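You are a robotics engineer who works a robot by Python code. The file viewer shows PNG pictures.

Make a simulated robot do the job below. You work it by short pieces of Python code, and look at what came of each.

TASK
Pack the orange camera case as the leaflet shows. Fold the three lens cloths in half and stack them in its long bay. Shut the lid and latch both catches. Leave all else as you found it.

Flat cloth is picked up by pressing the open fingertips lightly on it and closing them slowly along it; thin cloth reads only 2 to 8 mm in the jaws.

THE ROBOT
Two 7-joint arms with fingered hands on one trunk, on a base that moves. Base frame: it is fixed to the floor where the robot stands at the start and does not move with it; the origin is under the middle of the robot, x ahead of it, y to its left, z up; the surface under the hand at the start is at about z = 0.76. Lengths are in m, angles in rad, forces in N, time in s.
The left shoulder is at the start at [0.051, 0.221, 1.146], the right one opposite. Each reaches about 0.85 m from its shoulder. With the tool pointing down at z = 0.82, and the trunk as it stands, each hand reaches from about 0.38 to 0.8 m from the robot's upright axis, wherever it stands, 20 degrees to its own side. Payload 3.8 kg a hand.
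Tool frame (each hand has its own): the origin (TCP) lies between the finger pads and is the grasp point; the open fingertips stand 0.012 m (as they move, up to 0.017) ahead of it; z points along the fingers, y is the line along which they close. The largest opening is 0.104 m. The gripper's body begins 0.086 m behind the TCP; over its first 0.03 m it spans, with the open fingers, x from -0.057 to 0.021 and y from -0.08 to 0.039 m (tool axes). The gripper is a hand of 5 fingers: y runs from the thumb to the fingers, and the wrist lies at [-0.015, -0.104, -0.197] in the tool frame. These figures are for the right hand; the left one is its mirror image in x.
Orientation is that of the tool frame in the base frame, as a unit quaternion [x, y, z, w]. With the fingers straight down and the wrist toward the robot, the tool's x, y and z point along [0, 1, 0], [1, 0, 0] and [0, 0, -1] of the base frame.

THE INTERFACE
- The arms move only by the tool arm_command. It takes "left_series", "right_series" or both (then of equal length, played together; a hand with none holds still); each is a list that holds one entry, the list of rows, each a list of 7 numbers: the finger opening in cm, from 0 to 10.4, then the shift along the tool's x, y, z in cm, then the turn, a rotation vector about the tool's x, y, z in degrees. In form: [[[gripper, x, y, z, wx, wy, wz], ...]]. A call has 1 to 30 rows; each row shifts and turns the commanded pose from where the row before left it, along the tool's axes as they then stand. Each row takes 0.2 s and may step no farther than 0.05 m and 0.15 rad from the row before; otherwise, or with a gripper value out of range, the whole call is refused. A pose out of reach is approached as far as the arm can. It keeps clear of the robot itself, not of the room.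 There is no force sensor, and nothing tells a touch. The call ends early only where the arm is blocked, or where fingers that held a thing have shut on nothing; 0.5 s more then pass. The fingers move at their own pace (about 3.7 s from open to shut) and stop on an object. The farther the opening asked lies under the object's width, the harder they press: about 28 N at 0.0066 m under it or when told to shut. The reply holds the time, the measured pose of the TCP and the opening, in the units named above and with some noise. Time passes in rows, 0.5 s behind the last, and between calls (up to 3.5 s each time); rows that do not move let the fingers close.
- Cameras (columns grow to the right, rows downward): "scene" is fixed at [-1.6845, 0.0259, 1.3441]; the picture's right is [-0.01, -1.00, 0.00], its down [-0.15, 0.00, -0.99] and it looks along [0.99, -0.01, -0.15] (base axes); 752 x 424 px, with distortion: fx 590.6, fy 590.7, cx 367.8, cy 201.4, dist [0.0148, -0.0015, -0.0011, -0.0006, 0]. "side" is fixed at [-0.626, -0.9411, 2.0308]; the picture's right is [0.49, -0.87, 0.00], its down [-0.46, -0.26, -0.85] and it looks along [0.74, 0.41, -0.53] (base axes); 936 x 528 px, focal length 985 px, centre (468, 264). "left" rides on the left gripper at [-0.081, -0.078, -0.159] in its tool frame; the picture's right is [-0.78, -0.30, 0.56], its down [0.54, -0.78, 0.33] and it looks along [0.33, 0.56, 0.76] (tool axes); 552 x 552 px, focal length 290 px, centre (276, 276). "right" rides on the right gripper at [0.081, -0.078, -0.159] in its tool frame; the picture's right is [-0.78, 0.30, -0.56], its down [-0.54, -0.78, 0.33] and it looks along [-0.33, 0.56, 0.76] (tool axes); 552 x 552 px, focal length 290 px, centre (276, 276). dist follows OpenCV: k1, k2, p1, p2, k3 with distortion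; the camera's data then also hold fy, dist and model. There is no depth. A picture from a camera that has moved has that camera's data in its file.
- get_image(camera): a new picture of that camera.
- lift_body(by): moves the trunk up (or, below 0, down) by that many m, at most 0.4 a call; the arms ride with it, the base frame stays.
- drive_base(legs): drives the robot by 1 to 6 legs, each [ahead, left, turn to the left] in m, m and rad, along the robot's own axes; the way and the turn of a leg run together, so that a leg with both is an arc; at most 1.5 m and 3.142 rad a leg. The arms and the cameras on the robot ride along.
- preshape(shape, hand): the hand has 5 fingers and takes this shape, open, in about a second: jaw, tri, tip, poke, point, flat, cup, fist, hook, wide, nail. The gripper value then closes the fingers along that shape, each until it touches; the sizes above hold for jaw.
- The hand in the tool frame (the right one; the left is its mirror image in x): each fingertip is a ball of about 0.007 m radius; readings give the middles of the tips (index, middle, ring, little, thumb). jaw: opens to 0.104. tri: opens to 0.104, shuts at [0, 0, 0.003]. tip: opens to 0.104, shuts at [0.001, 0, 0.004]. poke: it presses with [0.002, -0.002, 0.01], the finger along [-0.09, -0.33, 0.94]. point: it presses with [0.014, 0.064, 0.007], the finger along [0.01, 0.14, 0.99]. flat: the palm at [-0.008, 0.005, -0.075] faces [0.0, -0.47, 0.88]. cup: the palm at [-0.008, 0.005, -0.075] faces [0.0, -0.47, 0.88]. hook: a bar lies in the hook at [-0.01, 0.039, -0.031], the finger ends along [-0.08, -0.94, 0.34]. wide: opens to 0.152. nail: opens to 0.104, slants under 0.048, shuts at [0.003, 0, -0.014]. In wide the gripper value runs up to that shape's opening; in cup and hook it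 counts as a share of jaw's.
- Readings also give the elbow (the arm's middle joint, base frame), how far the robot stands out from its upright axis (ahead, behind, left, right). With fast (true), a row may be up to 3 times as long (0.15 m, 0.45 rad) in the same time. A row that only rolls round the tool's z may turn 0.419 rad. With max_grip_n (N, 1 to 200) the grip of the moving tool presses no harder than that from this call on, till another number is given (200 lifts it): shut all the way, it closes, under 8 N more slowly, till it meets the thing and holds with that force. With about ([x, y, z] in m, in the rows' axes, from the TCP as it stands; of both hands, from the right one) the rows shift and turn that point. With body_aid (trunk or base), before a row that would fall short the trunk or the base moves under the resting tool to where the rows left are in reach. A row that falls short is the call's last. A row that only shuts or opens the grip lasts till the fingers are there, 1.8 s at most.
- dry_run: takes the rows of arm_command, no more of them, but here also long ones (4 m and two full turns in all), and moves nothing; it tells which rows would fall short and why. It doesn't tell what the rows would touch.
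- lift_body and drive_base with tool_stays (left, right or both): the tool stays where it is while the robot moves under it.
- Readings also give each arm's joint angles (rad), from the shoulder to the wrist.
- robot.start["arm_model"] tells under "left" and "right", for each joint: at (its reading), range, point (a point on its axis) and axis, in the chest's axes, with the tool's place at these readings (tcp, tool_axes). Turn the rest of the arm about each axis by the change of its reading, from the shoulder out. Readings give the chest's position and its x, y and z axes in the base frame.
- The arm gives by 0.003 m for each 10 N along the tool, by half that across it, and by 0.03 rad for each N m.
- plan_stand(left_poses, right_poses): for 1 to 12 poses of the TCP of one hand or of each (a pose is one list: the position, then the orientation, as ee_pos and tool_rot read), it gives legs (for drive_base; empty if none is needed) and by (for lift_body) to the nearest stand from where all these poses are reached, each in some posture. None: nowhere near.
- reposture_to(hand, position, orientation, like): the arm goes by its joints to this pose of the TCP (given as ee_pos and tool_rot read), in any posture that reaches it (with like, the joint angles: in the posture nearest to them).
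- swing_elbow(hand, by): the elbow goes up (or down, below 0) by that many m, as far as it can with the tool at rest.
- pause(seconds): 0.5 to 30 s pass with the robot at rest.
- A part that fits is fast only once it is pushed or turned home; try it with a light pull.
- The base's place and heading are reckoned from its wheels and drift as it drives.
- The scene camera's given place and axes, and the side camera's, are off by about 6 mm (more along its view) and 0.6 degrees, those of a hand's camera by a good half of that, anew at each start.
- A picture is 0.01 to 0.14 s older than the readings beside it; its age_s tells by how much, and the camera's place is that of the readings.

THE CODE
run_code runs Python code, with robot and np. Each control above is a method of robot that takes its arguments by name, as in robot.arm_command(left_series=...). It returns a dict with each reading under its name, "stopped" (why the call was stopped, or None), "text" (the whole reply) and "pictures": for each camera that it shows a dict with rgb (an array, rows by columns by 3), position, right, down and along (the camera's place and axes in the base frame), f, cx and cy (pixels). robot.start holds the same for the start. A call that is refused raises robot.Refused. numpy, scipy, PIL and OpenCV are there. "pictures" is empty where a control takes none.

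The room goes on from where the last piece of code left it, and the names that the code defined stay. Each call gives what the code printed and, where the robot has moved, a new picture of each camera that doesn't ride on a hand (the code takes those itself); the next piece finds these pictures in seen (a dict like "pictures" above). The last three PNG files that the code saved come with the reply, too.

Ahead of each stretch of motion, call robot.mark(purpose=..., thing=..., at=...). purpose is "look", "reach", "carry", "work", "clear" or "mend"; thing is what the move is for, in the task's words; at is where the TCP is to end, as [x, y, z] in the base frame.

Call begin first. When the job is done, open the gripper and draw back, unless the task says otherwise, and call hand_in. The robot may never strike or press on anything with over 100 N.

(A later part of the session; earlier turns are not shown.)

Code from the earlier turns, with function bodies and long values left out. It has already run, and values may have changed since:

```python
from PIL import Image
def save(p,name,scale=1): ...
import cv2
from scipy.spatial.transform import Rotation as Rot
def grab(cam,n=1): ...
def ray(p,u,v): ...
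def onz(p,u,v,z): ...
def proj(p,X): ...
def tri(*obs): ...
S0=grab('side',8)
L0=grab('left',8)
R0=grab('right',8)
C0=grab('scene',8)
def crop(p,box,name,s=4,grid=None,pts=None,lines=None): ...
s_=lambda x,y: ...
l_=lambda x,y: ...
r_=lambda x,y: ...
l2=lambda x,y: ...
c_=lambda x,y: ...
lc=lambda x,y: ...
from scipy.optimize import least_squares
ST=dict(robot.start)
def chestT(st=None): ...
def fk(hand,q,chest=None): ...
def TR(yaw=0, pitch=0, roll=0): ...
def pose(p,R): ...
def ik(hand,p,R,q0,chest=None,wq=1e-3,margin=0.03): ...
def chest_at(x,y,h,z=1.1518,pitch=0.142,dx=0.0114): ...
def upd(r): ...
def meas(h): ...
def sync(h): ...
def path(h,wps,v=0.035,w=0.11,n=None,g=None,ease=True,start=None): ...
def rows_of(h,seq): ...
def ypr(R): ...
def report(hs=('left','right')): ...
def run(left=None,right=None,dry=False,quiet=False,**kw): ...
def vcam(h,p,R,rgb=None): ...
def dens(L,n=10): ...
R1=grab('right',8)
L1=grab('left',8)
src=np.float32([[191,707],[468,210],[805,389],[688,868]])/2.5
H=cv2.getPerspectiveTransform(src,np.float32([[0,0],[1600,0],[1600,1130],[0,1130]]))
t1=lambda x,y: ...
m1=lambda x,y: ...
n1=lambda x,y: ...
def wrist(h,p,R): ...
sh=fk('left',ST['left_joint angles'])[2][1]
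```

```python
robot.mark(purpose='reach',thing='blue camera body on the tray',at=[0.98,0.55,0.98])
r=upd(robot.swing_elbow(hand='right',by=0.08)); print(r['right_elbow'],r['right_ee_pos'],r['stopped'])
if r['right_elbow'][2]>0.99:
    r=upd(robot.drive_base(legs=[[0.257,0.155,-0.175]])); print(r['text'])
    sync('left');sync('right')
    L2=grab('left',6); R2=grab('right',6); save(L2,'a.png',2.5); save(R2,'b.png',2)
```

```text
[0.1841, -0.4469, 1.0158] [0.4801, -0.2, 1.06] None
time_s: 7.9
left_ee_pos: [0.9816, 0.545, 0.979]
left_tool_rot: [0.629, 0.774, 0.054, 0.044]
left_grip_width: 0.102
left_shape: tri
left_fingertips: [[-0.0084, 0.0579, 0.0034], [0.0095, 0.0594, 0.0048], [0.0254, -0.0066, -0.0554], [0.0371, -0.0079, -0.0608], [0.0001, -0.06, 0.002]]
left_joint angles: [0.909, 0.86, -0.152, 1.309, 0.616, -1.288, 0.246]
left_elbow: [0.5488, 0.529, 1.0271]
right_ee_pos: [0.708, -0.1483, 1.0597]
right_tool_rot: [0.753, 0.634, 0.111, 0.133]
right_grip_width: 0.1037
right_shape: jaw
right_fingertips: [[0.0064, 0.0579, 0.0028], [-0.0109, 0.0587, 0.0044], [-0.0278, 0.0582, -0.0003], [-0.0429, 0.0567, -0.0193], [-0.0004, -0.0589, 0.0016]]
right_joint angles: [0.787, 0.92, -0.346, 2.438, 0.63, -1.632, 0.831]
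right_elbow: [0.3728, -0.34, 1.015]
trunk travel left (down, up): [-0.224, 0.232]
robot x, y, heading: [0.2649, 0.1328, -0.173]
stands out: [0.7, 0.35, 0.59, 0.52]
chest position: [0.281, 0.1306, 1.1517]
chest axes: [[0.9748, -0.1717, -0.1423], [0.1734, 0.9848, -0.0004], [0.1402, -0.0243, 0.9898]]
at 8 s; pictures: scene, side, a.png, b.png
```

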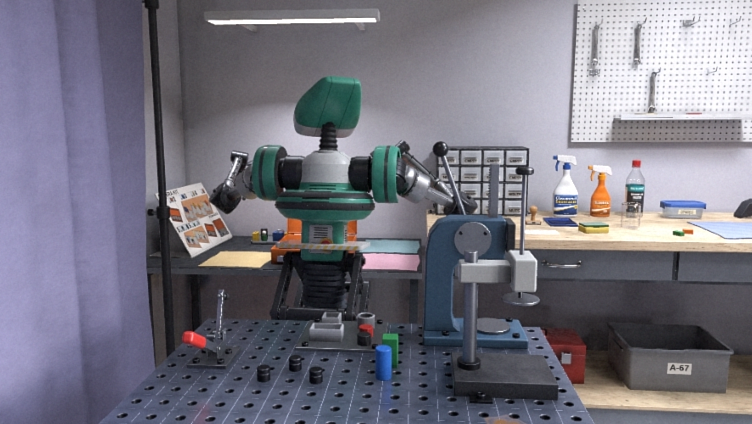

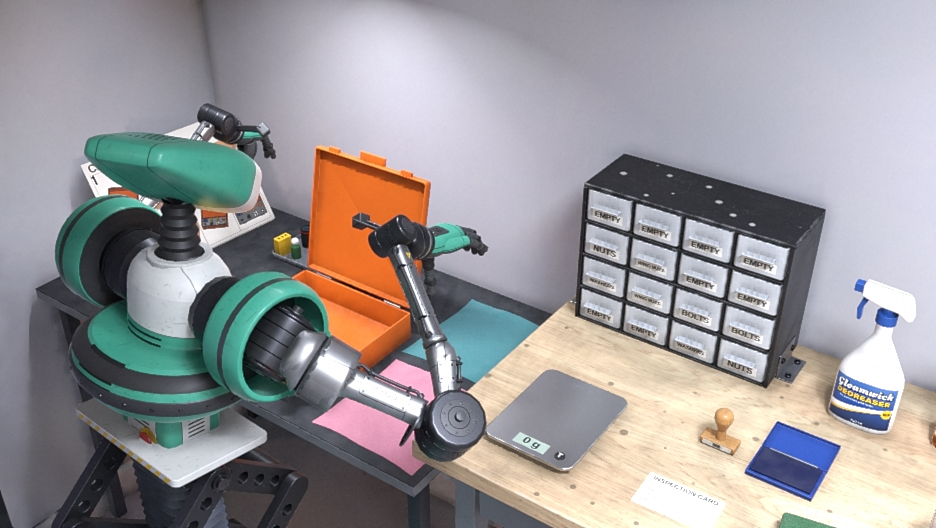

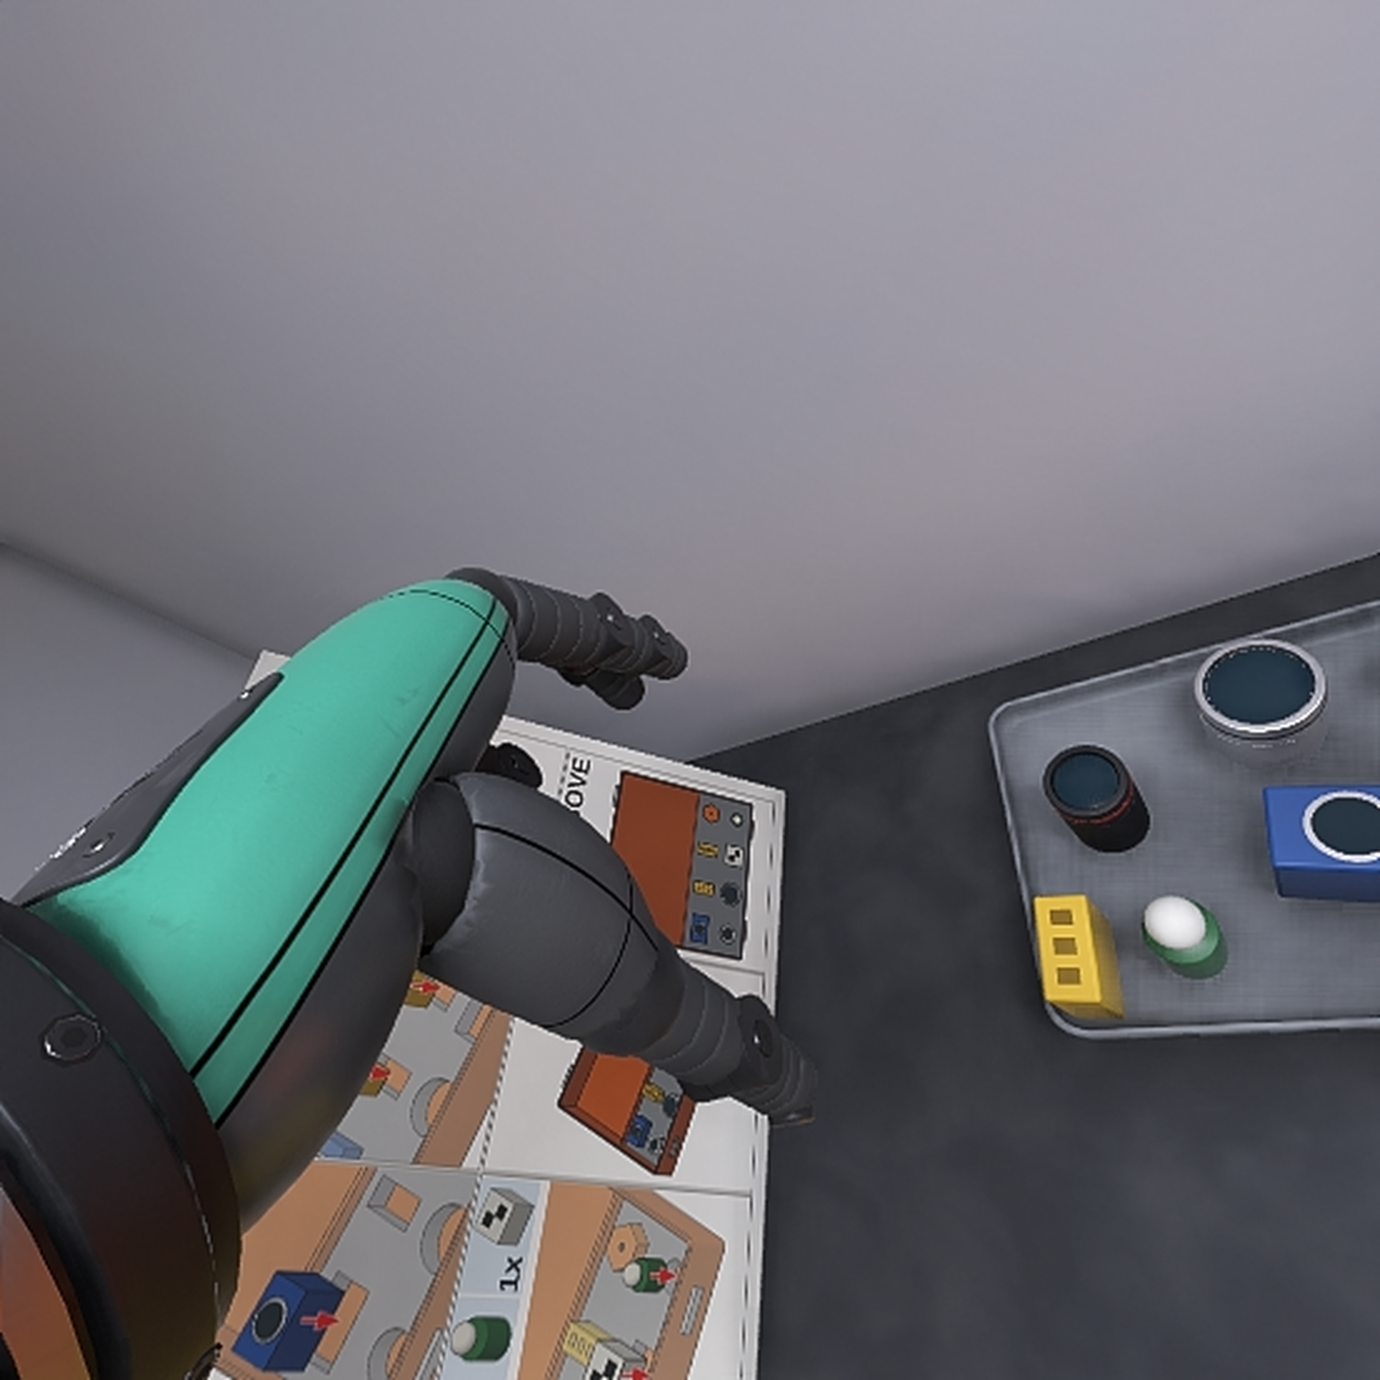

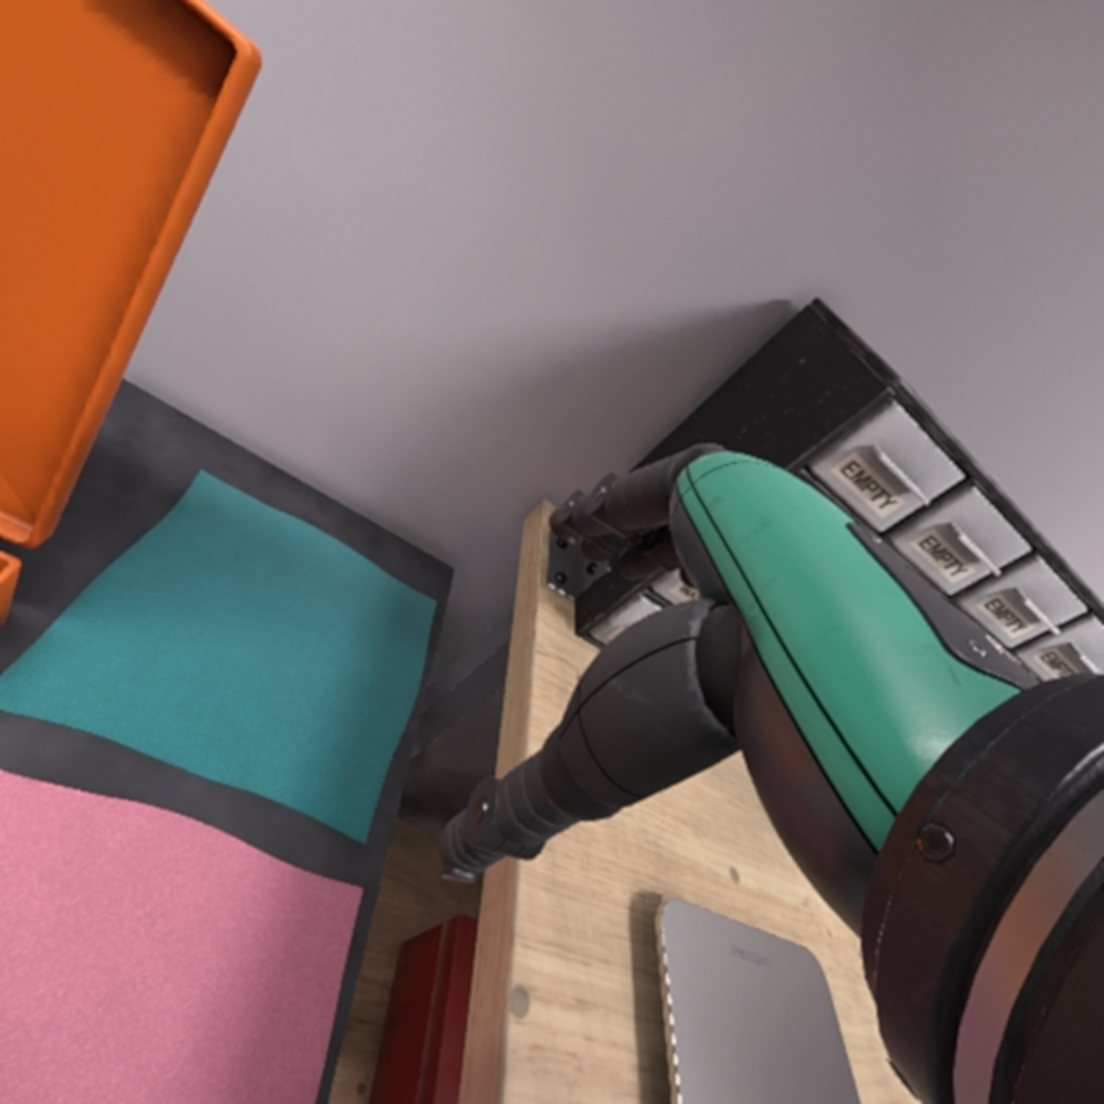

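```python
def Rz(a): return Rot.from_euler('z',a,degrees=True).as_matrix()
def adj(p,d):
    """camera corrected by a small move d (3 rot rad, 3 trans m) in its own axes"""
    A=np.array([p['right'],p['down'],p['along']]).T
    U,_,Vt=np.linalg.svd(A);A=U@Vt
    B=A@Rot.from_rotvec(d[:3]).as_matrix()
    q=dict(p);q['position']=p['position']+A@np.array(d[3:6]);q['right'],q['down'],q['along']=B.T
    return q
# case frame: origin at front-right outer corner on the table, u deep, v left
P0=dict(cx=0.556,cy=0.06,ca=-6.5,zt=0.75,D=0.285,W=0.313,H=0.062,t=0.004,fl=0.004,fo=0.022,du=0.118,dh=0.04,la=13,lu=0.0,lz=0.008,
        r1=0.092,r0=0.035,c0=0.043,cs=0.0755,bl=0.049,bw=0.032,al=0.043,aw=0.022)
def CW(P,u,v,z): return np.array([P['cx'],P['cy'],P['zt']])+Rz(P['ca'])@np.array([u,v,z])
def cpts(P):
    f=lambda *a:CW(P,*a);D,W,H,t=P['D'],P['W'],P['H'],P['t'];o={}
    o.update(rimFL=f(0,W,H),rimFR=f(0,0,H),rimBL=f(D,W,H),rimBR=f(D,0,H),botFR=f(0,0,0),botFL=f(0,W,0),flBL=f(D-t,W-t,P['fl']),flBR=f(D-t,t,P['fl']),
      foBL=f(P['du'],W-t,P['fo']),foBR=f(P['du'],t,P['fo']),dvL=f(P['du']+0.002,W-t,P['dh']),dvR=f(P['du']+0.002,t,P['dh']))
    for nm,k,a,b in (('b',3,P['bw'],P['bl']),('a1',2,P['al'],P['aw']),('a2',1,P['al'],P['aw'])):
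        for s,(i,j) in dict(BL=(1,1),BR=(1,-1),FR=(-1,-1),FL=(-1,1)).items(): o[nm+s]=f(P['r1']+i*a/2,P['c0']+k*P['cs']+j*b/2,P['fo'])
    a=np.radians(P['la'])
    for s,v in (('L',W),('R',0)):
        o['lidT'+s]=f(D+P['lu']+D*np.sin(a),v,H+P['lz']+D*np.cos(a)); o['lidB'+s]=f(D+P['lu'],v,H+P['lz'])
    return o
pics=dict(S0=S0,L0=L0,R0=R0,R1=R1,L1=L1,C0=C0,R2=R2,L2=L2)
nameof={id(v):k for k,v in pics.items()}
OB=[]
def ob(n,*os_):
    for p,u,v in os_: OB.append((n,nameof[id(p)],u,v))
r2=lambda x,y:(R2,x/2,y/2); m2=lambda x,y:(L2,x/2.5,y/2.5)
ob('rimFL',s_(108,995),l_(188,1097),c_(705,493));ob('rimFR',s_(650,1259),l_(1060,585));ob('rimBL',s_(578,698),l_(70,630),c_(790,420),t1(1379,830));ob('rimBR',l_(640,167),r_(347,248),n1(274,461),r2(22,562))
ob('botFR',s_(660,1376),l_(1062,716));ob('botFL',l_(272,1145),c_(706,570));ob('flBL',s_(592,808),l_(147,697));ob('flBR',l_(668,303),r_(285,283),n1(200,485))
ob('foBL',s_(332,932),l_(185,903));ob('foBR',l_(847,466));ob('dvL',s_(330,910),l_(170,885));ob('dvR',s_(803,1135),l_(842,436),r_(105,405))
for n,a,b in [('bBL',(330,960),(216,910)),('bBR',(402,995),(305,852)),('bFR',(355,1028),(320,903)),('bFL',(283,992),(231,962)),('a1BL',(482,1025),(381,790)),('a1BR',(514,1041),(427,762)),('a1FR',(448,1082),(458,828)),('a1FL',(416,1065),(411,859)),('a2BL',(610,1085),(544,683)),('a2BR',(643,1101),(595,651)),('a2FR',(580,1145),(636,720)),('a2FL',(547,1128),(585,752))]: ob(n,s_(*a),l_(*b))
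ob('lidTL',s_(627,86));ob('lidTR',s_(1185,258),n1(497,72),r2(247,42));ob('lidBL',s_(587,682),l_(60,612),t1(1365,740));ob('lidBR',l_(622,150),r_(354,236),n1(286,450),r2(28,545))
free={}
def fp(n,*os_): ob(n,*os_); free[n]=tri(*os_)[0]
fp('t1',r_(295,372),n1(217,564),s_(1068,1108));fp('t2',r_(474,232),n1(400,465),r2(201,469),(S0,60+1236/3,90+627/3));fp('t3',r_(657,417),n1(594,622),r2(436,602));fp('t4',r_(567,597),n1(503,765),r2(364,843))
fp('p1',r_(276,402),n1(198,585));fp('p2',r_(559,631),n1(497,794),r2(362,886));fp('p3',r_(362,1031),n1(283,1137));fp('p4',(S0,60+757/3,90+995/3),l_(1224,790));fp('T_BR',r_(678,390),n1(615,604),r2(454,569))
fp('y1',(S0,60+378/3,90+806/3),l2(558,643),c_(655,589));fp('y2',(S0,60+418/3,90+545/3),m1(815,685));fp('y3',m1(1305,613),m1(1305,613)) if False else None
fp('leafBR',(L0,161,191),m1(805,389),m2(786,790),(S0,275,218));fp('leafTR',(L0,33,165),m1(468,210),m2(263,650),(S0,227,111),(C0,201,182));fp('leafTL',m1(191,707),(S0,81,165),(C0,155,193))
fp('ball',lc(353,592),t1(388,806),m2(1175,923),s_(525,555),c_(671,411));fp('black',lc(282,475),t1(296,620),m2(1086,780),s_(580,489));fp('silver',lc(495,265),t1(675,398),m2(1261,685))
for n,a,b,c in [('batBL',(213,652),(147,833),(1036,897)),('batBR',(272,620),(237,808),(1086,895)),('batFR',(272,738),(220,958),(1101,1003)),('batFL',(210,775),(122,982),(1046,1003))]: fp(n,lc(*a),t1(*b),m2(*c))
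fp('bluBL',lc(460,400),t1(618,556),m2(1263,787));fp('bluFL',lc(465,470),t1(587,677),m2(1273,868));fp('bluFLb',lc(585,577),t1(640,845),m2(1279,896));fp('bluBR',lc(603,290),t1(900,471));fp('bluFR',lc(602,388),t1(882,592))
fp('benchFL',n1(443,1224),(S0,413,441));fp('benchBL',r_(803,327),n1(709,534),r2(543,500),(S0,573,298))
pk=list(P0);fk_=list(free)
def move_stand(p,s,c):
    Q=Rz(np.degrees(s[2]));q=dict(p);c=np.array([c[0],c[1],0])
    q['position']=Q@(p['position']-c)+c+np.array([s[0],s[1],0])
    for k in ('right','down','along'): q[k]=Q@p[k]
    return q
def unpack(x):
    P=dict(zip(pk,x));i=len(pk);F={n:x[i+3*j:i+3*j+3] for j,n in enumerate(fk_)};i+=3*len(fk_)
    mnt={k:x[i+6*j:i+6*j+6] for j,k in enumerate('SCLR')};i+=24
    pp={k:x[i+6*j:i+6*j+6] for j,k in enumerate(['L0','L1','R0','R1','R2'])};i+=30;pp['L2']=pp['L1']
    st=x[i:i+3];C={}
    for k,p in pics.items():
        q=adj(p,mnt[k[0]]+pp.get(k,0))
        C[k]=move_stand(q,st,(0.265,0.133)) if k in('L2','R2') else q
    return P,F,mnt,pp,st,C
def res(x):
    P,F,mnt,pp,st,C=unpack(x);pts=cpts(P);pts.update(F);r=[]
    for n,k,u,v in OB: r+=list((proj(C[k],pts[n])-[u,v])/(1.2 if n.startswith(('lid','leaf','bench','rim','bot')) or k=='C0' else 0.6))
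    for k in 'SC': r+=list(mnt[k]/np.array([.008]*3+[.006,.006,.012]))
    for k in 'LR': r+=list(mnt[k]/np.array([.005]*3+[.003]*3))
    for k in ['L0','L1','R0','R1','R2']: r+=list(pp[k]/np.array([.004]*3+[.002]*3))
    r+=list(st/np.array([.006,.006,.008]))
    r+=[(F[n][2]-P['zt']-0.002)/0.0015 for n in ['t1','t2','t3','t4','p1','p2','p3','p4','y1','y2']]+[(F['T_BR'][2]-P['zt'])/0.001]
    r+=[(F[a][2]-F[b][2])/0.0003 for a,b in [('batBL','batBR'),('batBL','batFR'),('batBL','batFL'),('bluBL','bluFL'),('bluBL','bluBR'),('bluBL','bluFR'),('benchFL','benchBL')]]
    r+=[(P['t']-0.004)/0.001,(P['fl']-0.004)/0.001]
    return np.array(r)
x0=np.r_[[P0[k] for k in pk],np.concatenate([free[n] for n in fk_]),np.zeros(57)]
sol=least_squares(res,x0,loss='soft_l1',x_scale='jac',max_nfev=40)
P,F,mnt,pp,st,C=unpack(sol.x)
print({k:round(float(v),4) for k,v in P.items()});print({k:v.round(4).tolist() for k,v in F.items()});print(mnt,st,pp)
pts=cpts(P);pts.update(F)
print([(n,k,(proj(C[k],pts[n])-[u,v]).round(1).tolist()) for n,k,u,v in OB if np.linalg.norm(proj(C[k],pts[n])-[u,v])>1.5])
print({k:pts[k] for k in ['lidTL','lidTR','lidBL','rimFL','rimFR','rimBL']})
```

```text
{'cx': 0.5532, 'cy': 0.0635, 'ca': -5.9405, 'zt': 0.7554, 'D': 0.2869, 'W': 0.3099, 'H': 0.0584, 't': 0.0086, 'fl': 0.0058, 'fo': 0.0267, 'du': 0.1148, 'dh': 0.0409, 'la': 12.2572, 'lu': 0.01, 'lz': 0.0044, 'r1': 0.0875, 'r0': 127.2075, 'c0': 0.0424, 'cs': 0.0745, 'bl': 0.0462, 'bw': 0.029, 'al': 0.0392, 'aw': 0.0206}
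{'t1': [0.7783, 0.0169, 0.7573], 't2': [1.0239, -0.0144, 0.7573], 't3': [0.9934, -0.2566, 0.7572], 't4': [0.7506, -0.2262, 0.7576], 'p1': [0.7507, 0.0136, 0.7575], 'p2': [0.7232, -0.2304, 0.7567], 'p3': [0.4746, -0.1988, 0.7577], 'p4': [0.5026, 0.0527, 0.7564], 'T_BR': [1.0533, -0.2735, 0.7554], 'y1': [0.5342, 0.4062, 0.7574], 'y2': [0.8103, 0.6205, 0.7573], 'leafBR': [1.1116, 0.6326, 0.7558], 'leafTR': [1.1425, 0.7826, 1.0158], 'leafTL': [0.7297, 0.8622, 1.0177], 'ball': [0.9786, 0.4589, 0.801], 'black': [1.0395, 0.4683, 0.8048], 'silver': [1.061, 0.3971, 0.7943], 'batBL': [0.9987, 0.502, 0.8031], 'batBR': [0.9946, 0.4841, 0.8031], 'batFR': [0.9559, 0.492, 0.8031], 'batFL': [0.9593, 0.5106, 0.8032], 'bluBL': [1.0199, 0.4137, 0.7975], 'bluFL': [0.991, 0.423, 0.7975], 'bluFLb': [0.9914, 0.4229, 0.7556], 'bluBR': [1.0062, 0.3712, 0.7975], 'bluFR': [0.9775, 0.3797, 0.7975], 'benchFL': [0.4253, -0.2334, 0.8986], 'benchBL': [1.0337, -0.287, 0.8987]}
{'S': array([-0.0001, -0.0037,  0.0029, -0.0027, -0.0072,  0.0017]), 'C': array([-0.0013,  0.0032,  0.0012,  0.0002, -0.0001,  0.0023]), 'L': array([ 0.0021, -0.005 ,  0.0001, -0.0003, -0.0015,  0.0028]), 'R': array([ 0.0013, -0.    , -0.0035,  0.0007,  0.002 , -0.001 ])} [-0.0004 -0.0017 -0.0005] {'L0': array([-0.0001,  0.0002,  0.0005,  0.0012, -0.0006,  0.0009]), 'L1': array([ 0.0014, -0.0031, -0.0004, -0.0014, -0.    ,  0.0001]), 'R0': array([0.0005, 0.0012, 0.0009, 0.0004, 0.0001, 0.0001]), 'R1': array([ 0.0039,  0.0001, -0.0008, -0.0002,  0.0001, -0.0005]), 'R2': array([-0.0032, -0.0013, -0.0021,  0.0001,  0.0005, -0.0001]), 'L2': array([ 0.0014, -0.0031, -0.0004, -0.0014, -0.    ,  0.0001])}
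[('rimBR', 'R0', [-2.4, -1.1]), ('rimBR', 'R1', [-2.4, -1.2]), ('rimBR', 'R2', [-3.3, -1.3]), ('botFL', 'L0', [-1.7, -0.3]), ('flBR', 'R0', [8.6, 7.2]), ('flBR', 'R1', [10.9, 8.4]), ('dvR', 'S0', [6.1, 1.2]), ('dvR', 'L0', [-1.7, 0.0]), ('lidTR', 'S0', [0.2, 2.5]), ('lidBR', 'L0', [2.3, -0.9]), ('lidBR', 'R1', [-2.9, -0.1]), ('bluBL', 'L0', [0.6, -1.5]), ('benchFL', 'S0', [-0.3, -2.1]), ('benchBL', 'R1', [-2.3, -1.3]), ('benchBL', 'R2', [-0.6, 3.6]), ('benchBL', 'S0', [13.1, -21.1])]
{'lidTL': array([0.9411, 0.3347, 1.0985]), 'lidTR': array([0.909 , 0.0265, 1.0985]), 'lidBL': array([0.8805, 0.341 , 0.8182]), 'rimFL': array([0.5852, 0.3717, 0.8138]), 'rimFR': array([0.5532, 0.0635, 0.8138]), 'rimBL': array([0.8706, 0.342 , 0.8138])}
at 8 s; pictures: none, as the robot has not moved
```

```python
CP=dict(P); FP=dict(F); MNT={'left':mnt['L'],'right':mnt['R']}
def hand_spheres(h,p,R,g=0.05,shape='tri'):
    s=1 if h=='left' else -1;S=[]
    def cap(a,b,r,n,tag):
        for t in np.linspace(0,1,n): q=np.array(a)*(1-t)+np.array(b)*t; S.append((tag,np.array(p)+R@(q*[s,1,1]),r))
    cap((-0.085,-0.088,-0.172),(-0.085,-0.088,-0.172),0.03,1,'cam');cap((-0.085,-0.088,-0.172),(-0.02,-0.11,-0.185),0.012,4,'bracket')
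    w=np.array([0.015,-0.1044,-0.1973]);S.append(('wrist',np.array(p)+R@(w*[s,1,1]),0.06))
    cap((0.015,-0.071,-0.153),(0.017,-0.03,-0.11),0.042,3,'palm');cap((-0.005,0.0,-0.1),(0.04,0.0,-0.1),0.028,3,'back');cap((-0.008,0.025,-0.075),(0.045,0.02,-0.075),0.016,4,'knuckle')
    for x in ([-0.008,0.009] if shape=='tri' else [-0.005] if shape=='tip' else [-0.006,0.011,0.028,0.043]):
        k=(x,max(0.048,g/2+0.008),-0.037);cap((x,0.025,-0.075),k,0.011,3,'finger');cap(k,(x,g/2+0.007,0.004 if x<0.035 else -0.015),0.008,5,'finger')
    if shape!='jaw': cap((0.025,-0.007,-0.053),(0.028,0.025,-0.045),0.009,3,'ring');cap((0.037,-0.008,-0.058),(0.043,0.02,-0.05),0.009,3,'little')
    cap((0,-0.035,-0.085),(0,-0.5*(0.035+g/2+0.012),-0.04),0.017,3,'thumb');cap((0,-0.5*(0.035+g/2+0.012),-0.04),(0,-g/2-0.007,0.002),0.009,5,'thumb')
    return S
def boxd(X,c,A,hs):
    d=np.abs((X-c)@A)-hs; return np.linalg.norm(np.maximum(d,0))+min(d.max(),0)
def obstacles(P=None,lid=True):
    P=P or CP;A=Rz(P['ca']);D,W,H=P['D'],P['W'],P['H'];O={}
    a=np.radians(P['la']);B=A@Rot.from_euler('y',a).as_matrix()
    if lid: O['lid']=(CW(P,D+P['lu'],W/2,H+P['lz'])+B@np.array([0.01,0,D/2+0.005]),B,np.array([0.012,W/2+0.002,D/2+0.006]))
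    t=0.005
    O['wF']=(CW(P,t/2,W/2,H/2),A,np.array([t/2,W/2,H/2]));O['wB']=(CW(P,D-t/2,W/2,H/2),A,np.array([t/2,W/2,H/2]))
    O['wL']=(CW(P,D/2,W-t/2,H/2),A,np.array([D/2,t/2,H/2]));O['wR']=(CW(P,D/2,t/2,H/2),A,np.array([D/2,t/2,H/2]))
    O['div']=(CW(P,P['du']+0.002,W/2,P['dh']/2),A,np.array([0.002,W/2,P['dh']/2]))
    O['wall']=(CW(P,0.545+0.1,0.2,0.3),A,np.array([0.1,2,1]))
    O['bench']=(np.array([0.425,-0.233,0.899])+Rz(-5.5)@np.array([0.31,-0.5,-0.02]),Rz(-5.5),np.array([0.31,0.5,0.02]))
    e1=FP['leafTR']-FP['leafTL'];e2=FP['leafBR']-FP['leafTR'];c=FP['leafTL']+e1/2+e2/2;l1,l2_=np.linalg.norm(e1),np.linalg.norm(e2);e1=e1/l1;n=np.cross(e1,e2);n/=np.linalg.norm(n)
    O['leaf']=(c,np.array([e1,np.cross(n,e1),n]).T,np.array([l1/2,l2_/2,0.005]))
    O['pole']=(np.array([0.18,0.64,1]),np.eye(3),np.array([0.025,0.025,1]))
    return O
EXTRA={}
def clear(h,seq,shape='tri',elbow=None,show=4,lid=True,skip=()):
    O=obstacles(lid=lid);O.update(EXTRA);best={}
    for i,(p,R,g) in enumerate(seq):
        S=hand_spheres(h,p,R,g/100,shape)
        if elbow is not None:
            w=wrist(h,p,R);S+=[('fore',w+(np.array(elbow)-w)*t,0.03+0.025*t) for t in np.linspace(0.15,1,8)]
        for k,o in O.items():
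            if k in skip: continue
            for tag,X,r in S:
                d=boxd(X,*o)-r
                if k not in best or d<best[k][0]: best[k]=(d,tag,i)
    print('clear:',[(k,round(v[0],3),v[1],v[2]) for k,v in sorted(best.items(),key=lambda a:a[1][0])[:show]])
def shoulder(h): return fk(h,ST[h+'_joint angles'])[2][1]
def reach(h,p,R): return round(float(np.linalg.norm(wrist(h,p,R)-shoulder(h))),3)
blue=np.array([0.9987,0.397,0.79])
for roll in [-10,-15,-20,-25]:
    R=TR(-18,0,roll); print(roll,reach('left',blue,R)); clear('left',[(blue+[0,0,z],R,4.2) for z in [0,0.03,0.06,0.09]],elbow=(0.6,0.47,1.0))
    pk_=CW(CP,0.0875,0.266,0.037);R=TR(-6,0,roll);print('  pocket',reach('left',pk_,R),reach('left',pk_+[0,0,0.07],R)); clear('left',[(pk_,R,3.6)])
```

```text
-10 0.596
clear: [('lid', np.float64(0.006), 'cam', 0), ('wall', np.float64(0.075), 'finger', 0), ('wB', np.float64(0.106), 'thumb', 0), ('wL', np.float64(0.106), 'thumb', 0)]
  pocket 0.269 0.233
clear: [('div', np.float64(-0.007), 'finger', 0), ('wL', np.float64(0.009), 'ring', 0), ('wF', np.float64(0.036), 'thumb', 0), ('wB', np.float64(0.136), 'finger', 0)]
-15 0.606
clear: [('lid', np.float64(0.02), 'cam', 0), ('wall', np.float64(0.075), 'finger', 0), ('wB', np.float64(0.108), 'thumb', 0), ('wL', np.float64(0.108), 'thumb', 0)]
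  pocket 0.276 0.24
clear: [('div', np.float64(-0.008), 'finger', 0), ('wL', np.float64(0.006), 'ring', 0), ('wF', np.float64(0.036), 'thumb', 0), ('wB', np.float64(0.136), 'finger', 0)]
-20 0.616
clear: [('lid', np.float64(0.035), 'cam', 0), ('wall', np.float64(0.074), 'finger', 0), ('wB', np.float64(0.11), 'thumb', 0), ('wL', np.float64(0.11), 'thumb', 0)]
  pocket 0.284 0.248
clear: [('div', np.float64(-0.009), 'finger', 0), ('wL', np.float64(0.002), 'ring', 0), ('wF', np.float64(0.036), 'thumb', 0), ('wB', np.float64(0.136), 'finger', 0)]
-25 0.627
clear: [('lid', np.float64(0.051), 'cam', 0), ('wall', np.float64(0.073), 'finger', 0), ('wL', np.float64(0.11), 'thumb', 0), ('wB', np.float64(0.11), 'thumb', 0)]
  pocket 0.295 0.257
clear: [('div', np.float64(-0.009), 'finger', 0), ('wL', np.float64(-0.001), 'ring', 0), ('wF', np.float64(0.035), 'thumb', 0), ('wB', np.float64(0.136), 'finger', 0)]
at 8 s; pictures: none, as the robot has not moved
```

```python
Rb=TR(-18,0,-18)
s=path('left',[(blue+[-0.005,0.008,0.065],Rb)],v=0.025,w=0.08,g=4.6)
s+= [s[-1]]*1
clear('left',s,elbow=(0.6,0.47,1.0))
if run(s,dry=True):
    robot.mark(purpose='reach',thing='blue camera body',at=blue.tolist())
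    run(s); print(ST['left_fingertips'])
    L3=grab('left',6); save(L3,'a.png',2.5)
```

```text
clear: [('lid', np.float64(0.042), 'cam', 9), ('wall', np.float64(0.08), 'finger', 9), ('wB', np.float64(0.116), 'thumb', 9), ('wL', np.float64(0.116), 'thumb', 9)]
DRY 11 rows: every row is in reach
NOTE ["left joints allow a turn about the tool's z of: [0.175, -1.571]"]
left pos [0.9926 0.4055 0.8561] ypr [-18.1  -0.  -17.9] err [-1.1  0.5  1.1] [0.1 0.1 0. ] grip 0.0462 q [ 1.04  0.58 -0.18  0.81  1.02 -1.24 -0.37] elbow [0.592, 0.4591, 1.015]
t 10.9 base [0.2647, 0.1327, -0.173] chest [0.28, 0.1303, 1.1517] stopped None
[[-0.0088, 0.0304, 0.0041], [0.0094, 0.0299, 0.0041], [0.0254, -0.0066, -0.0554], [0.0357, -0.0082, -0.061], [0.0004, -0.0316, 0.0028]]
at 11 s; pictures: scene, side, a.png
```

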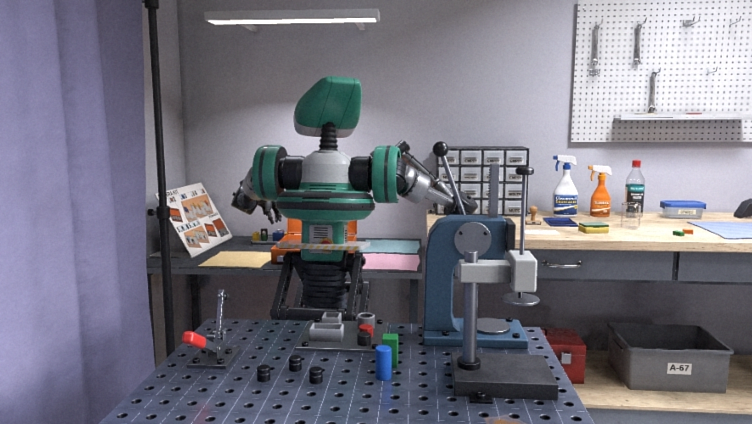

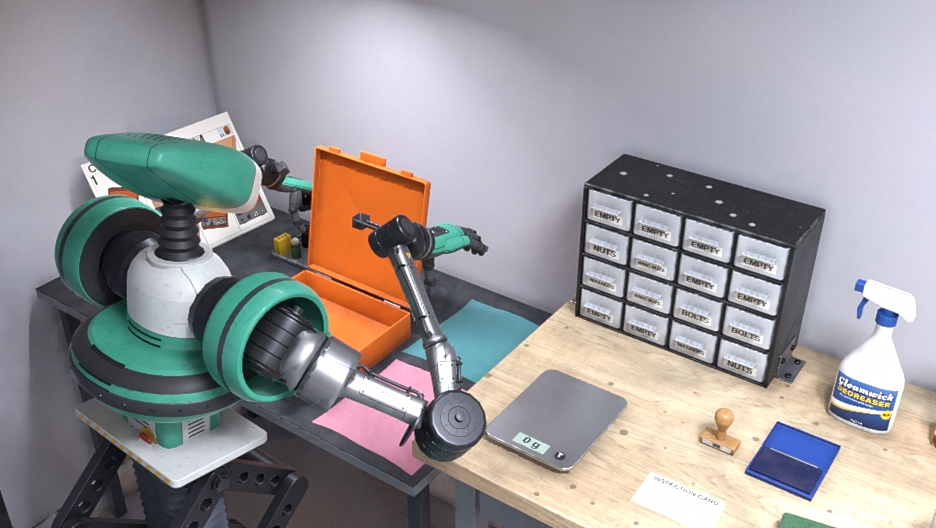

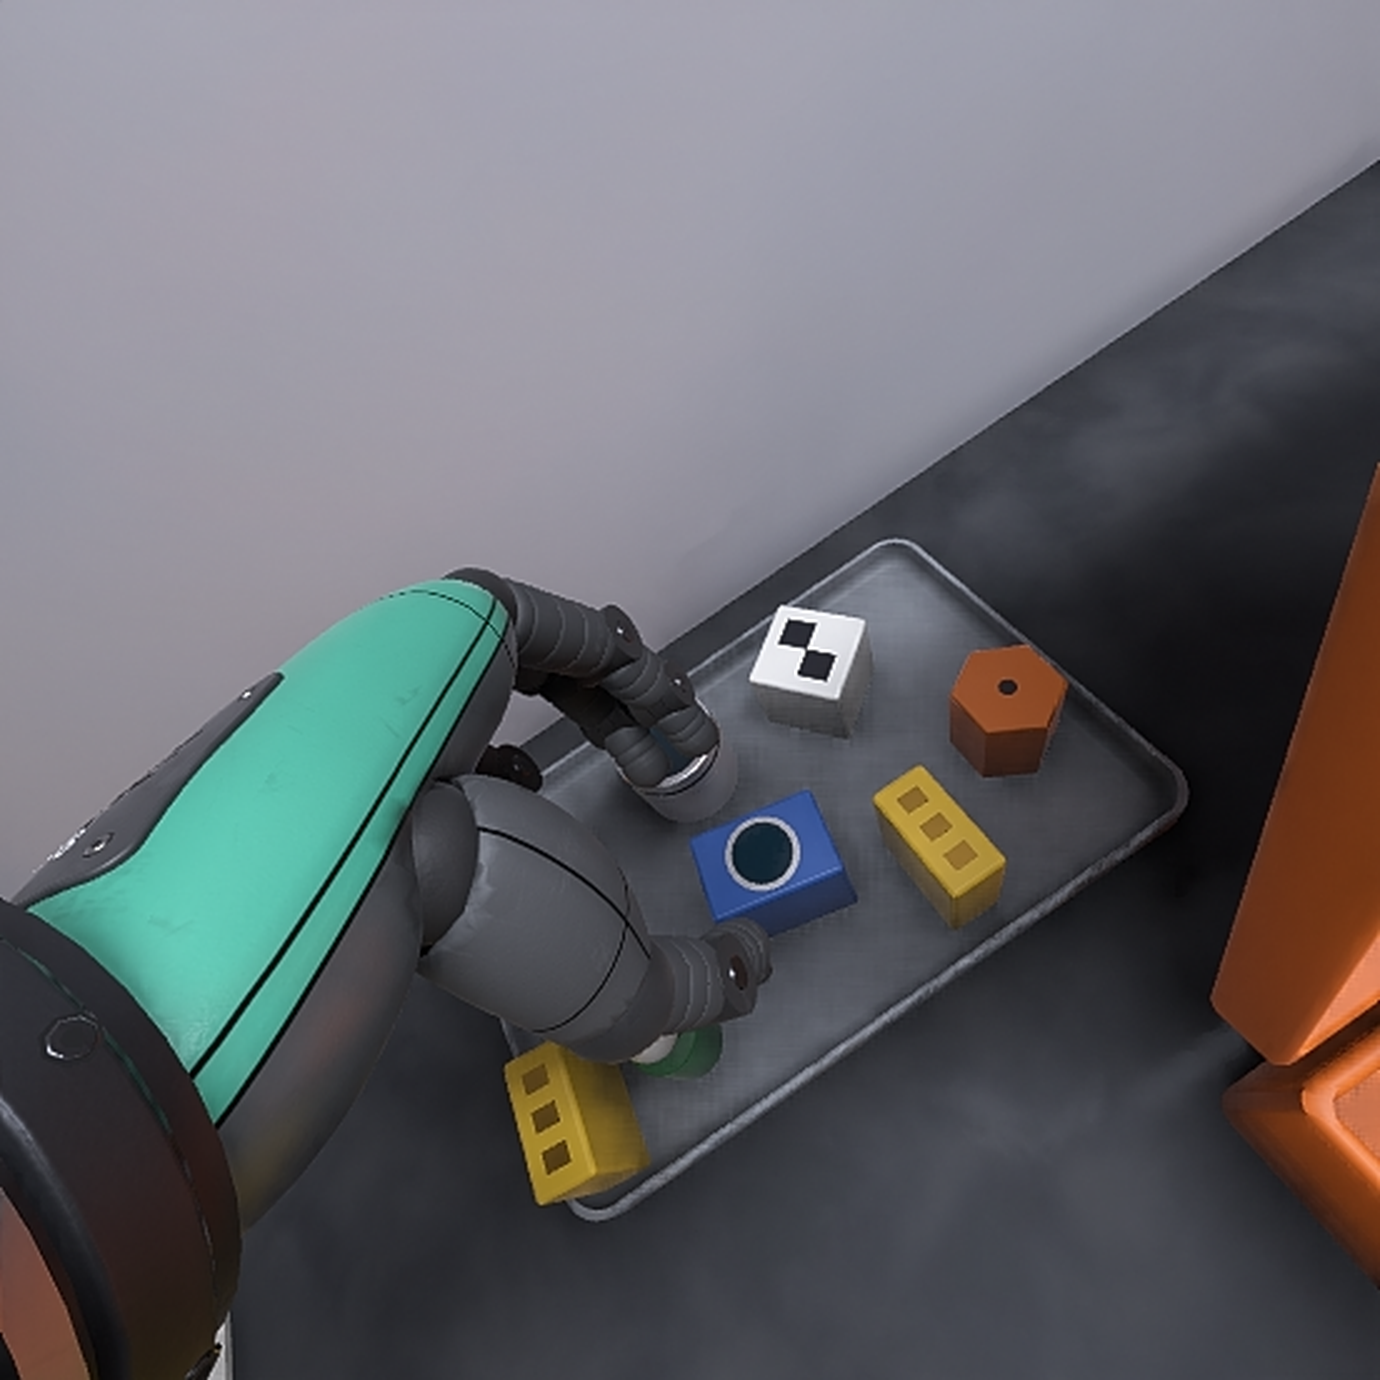

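```python
crop(L3,(240,200,490,400),'a.png',6,grid=20)
crop(L3,(180,340,340,500),'b.png',7,grid=20)
crop(L2,(385,225,552,425),'c.png',7,grid=20)
```

```text
at 11 s; pictures: a.png, b.png, c.png
```

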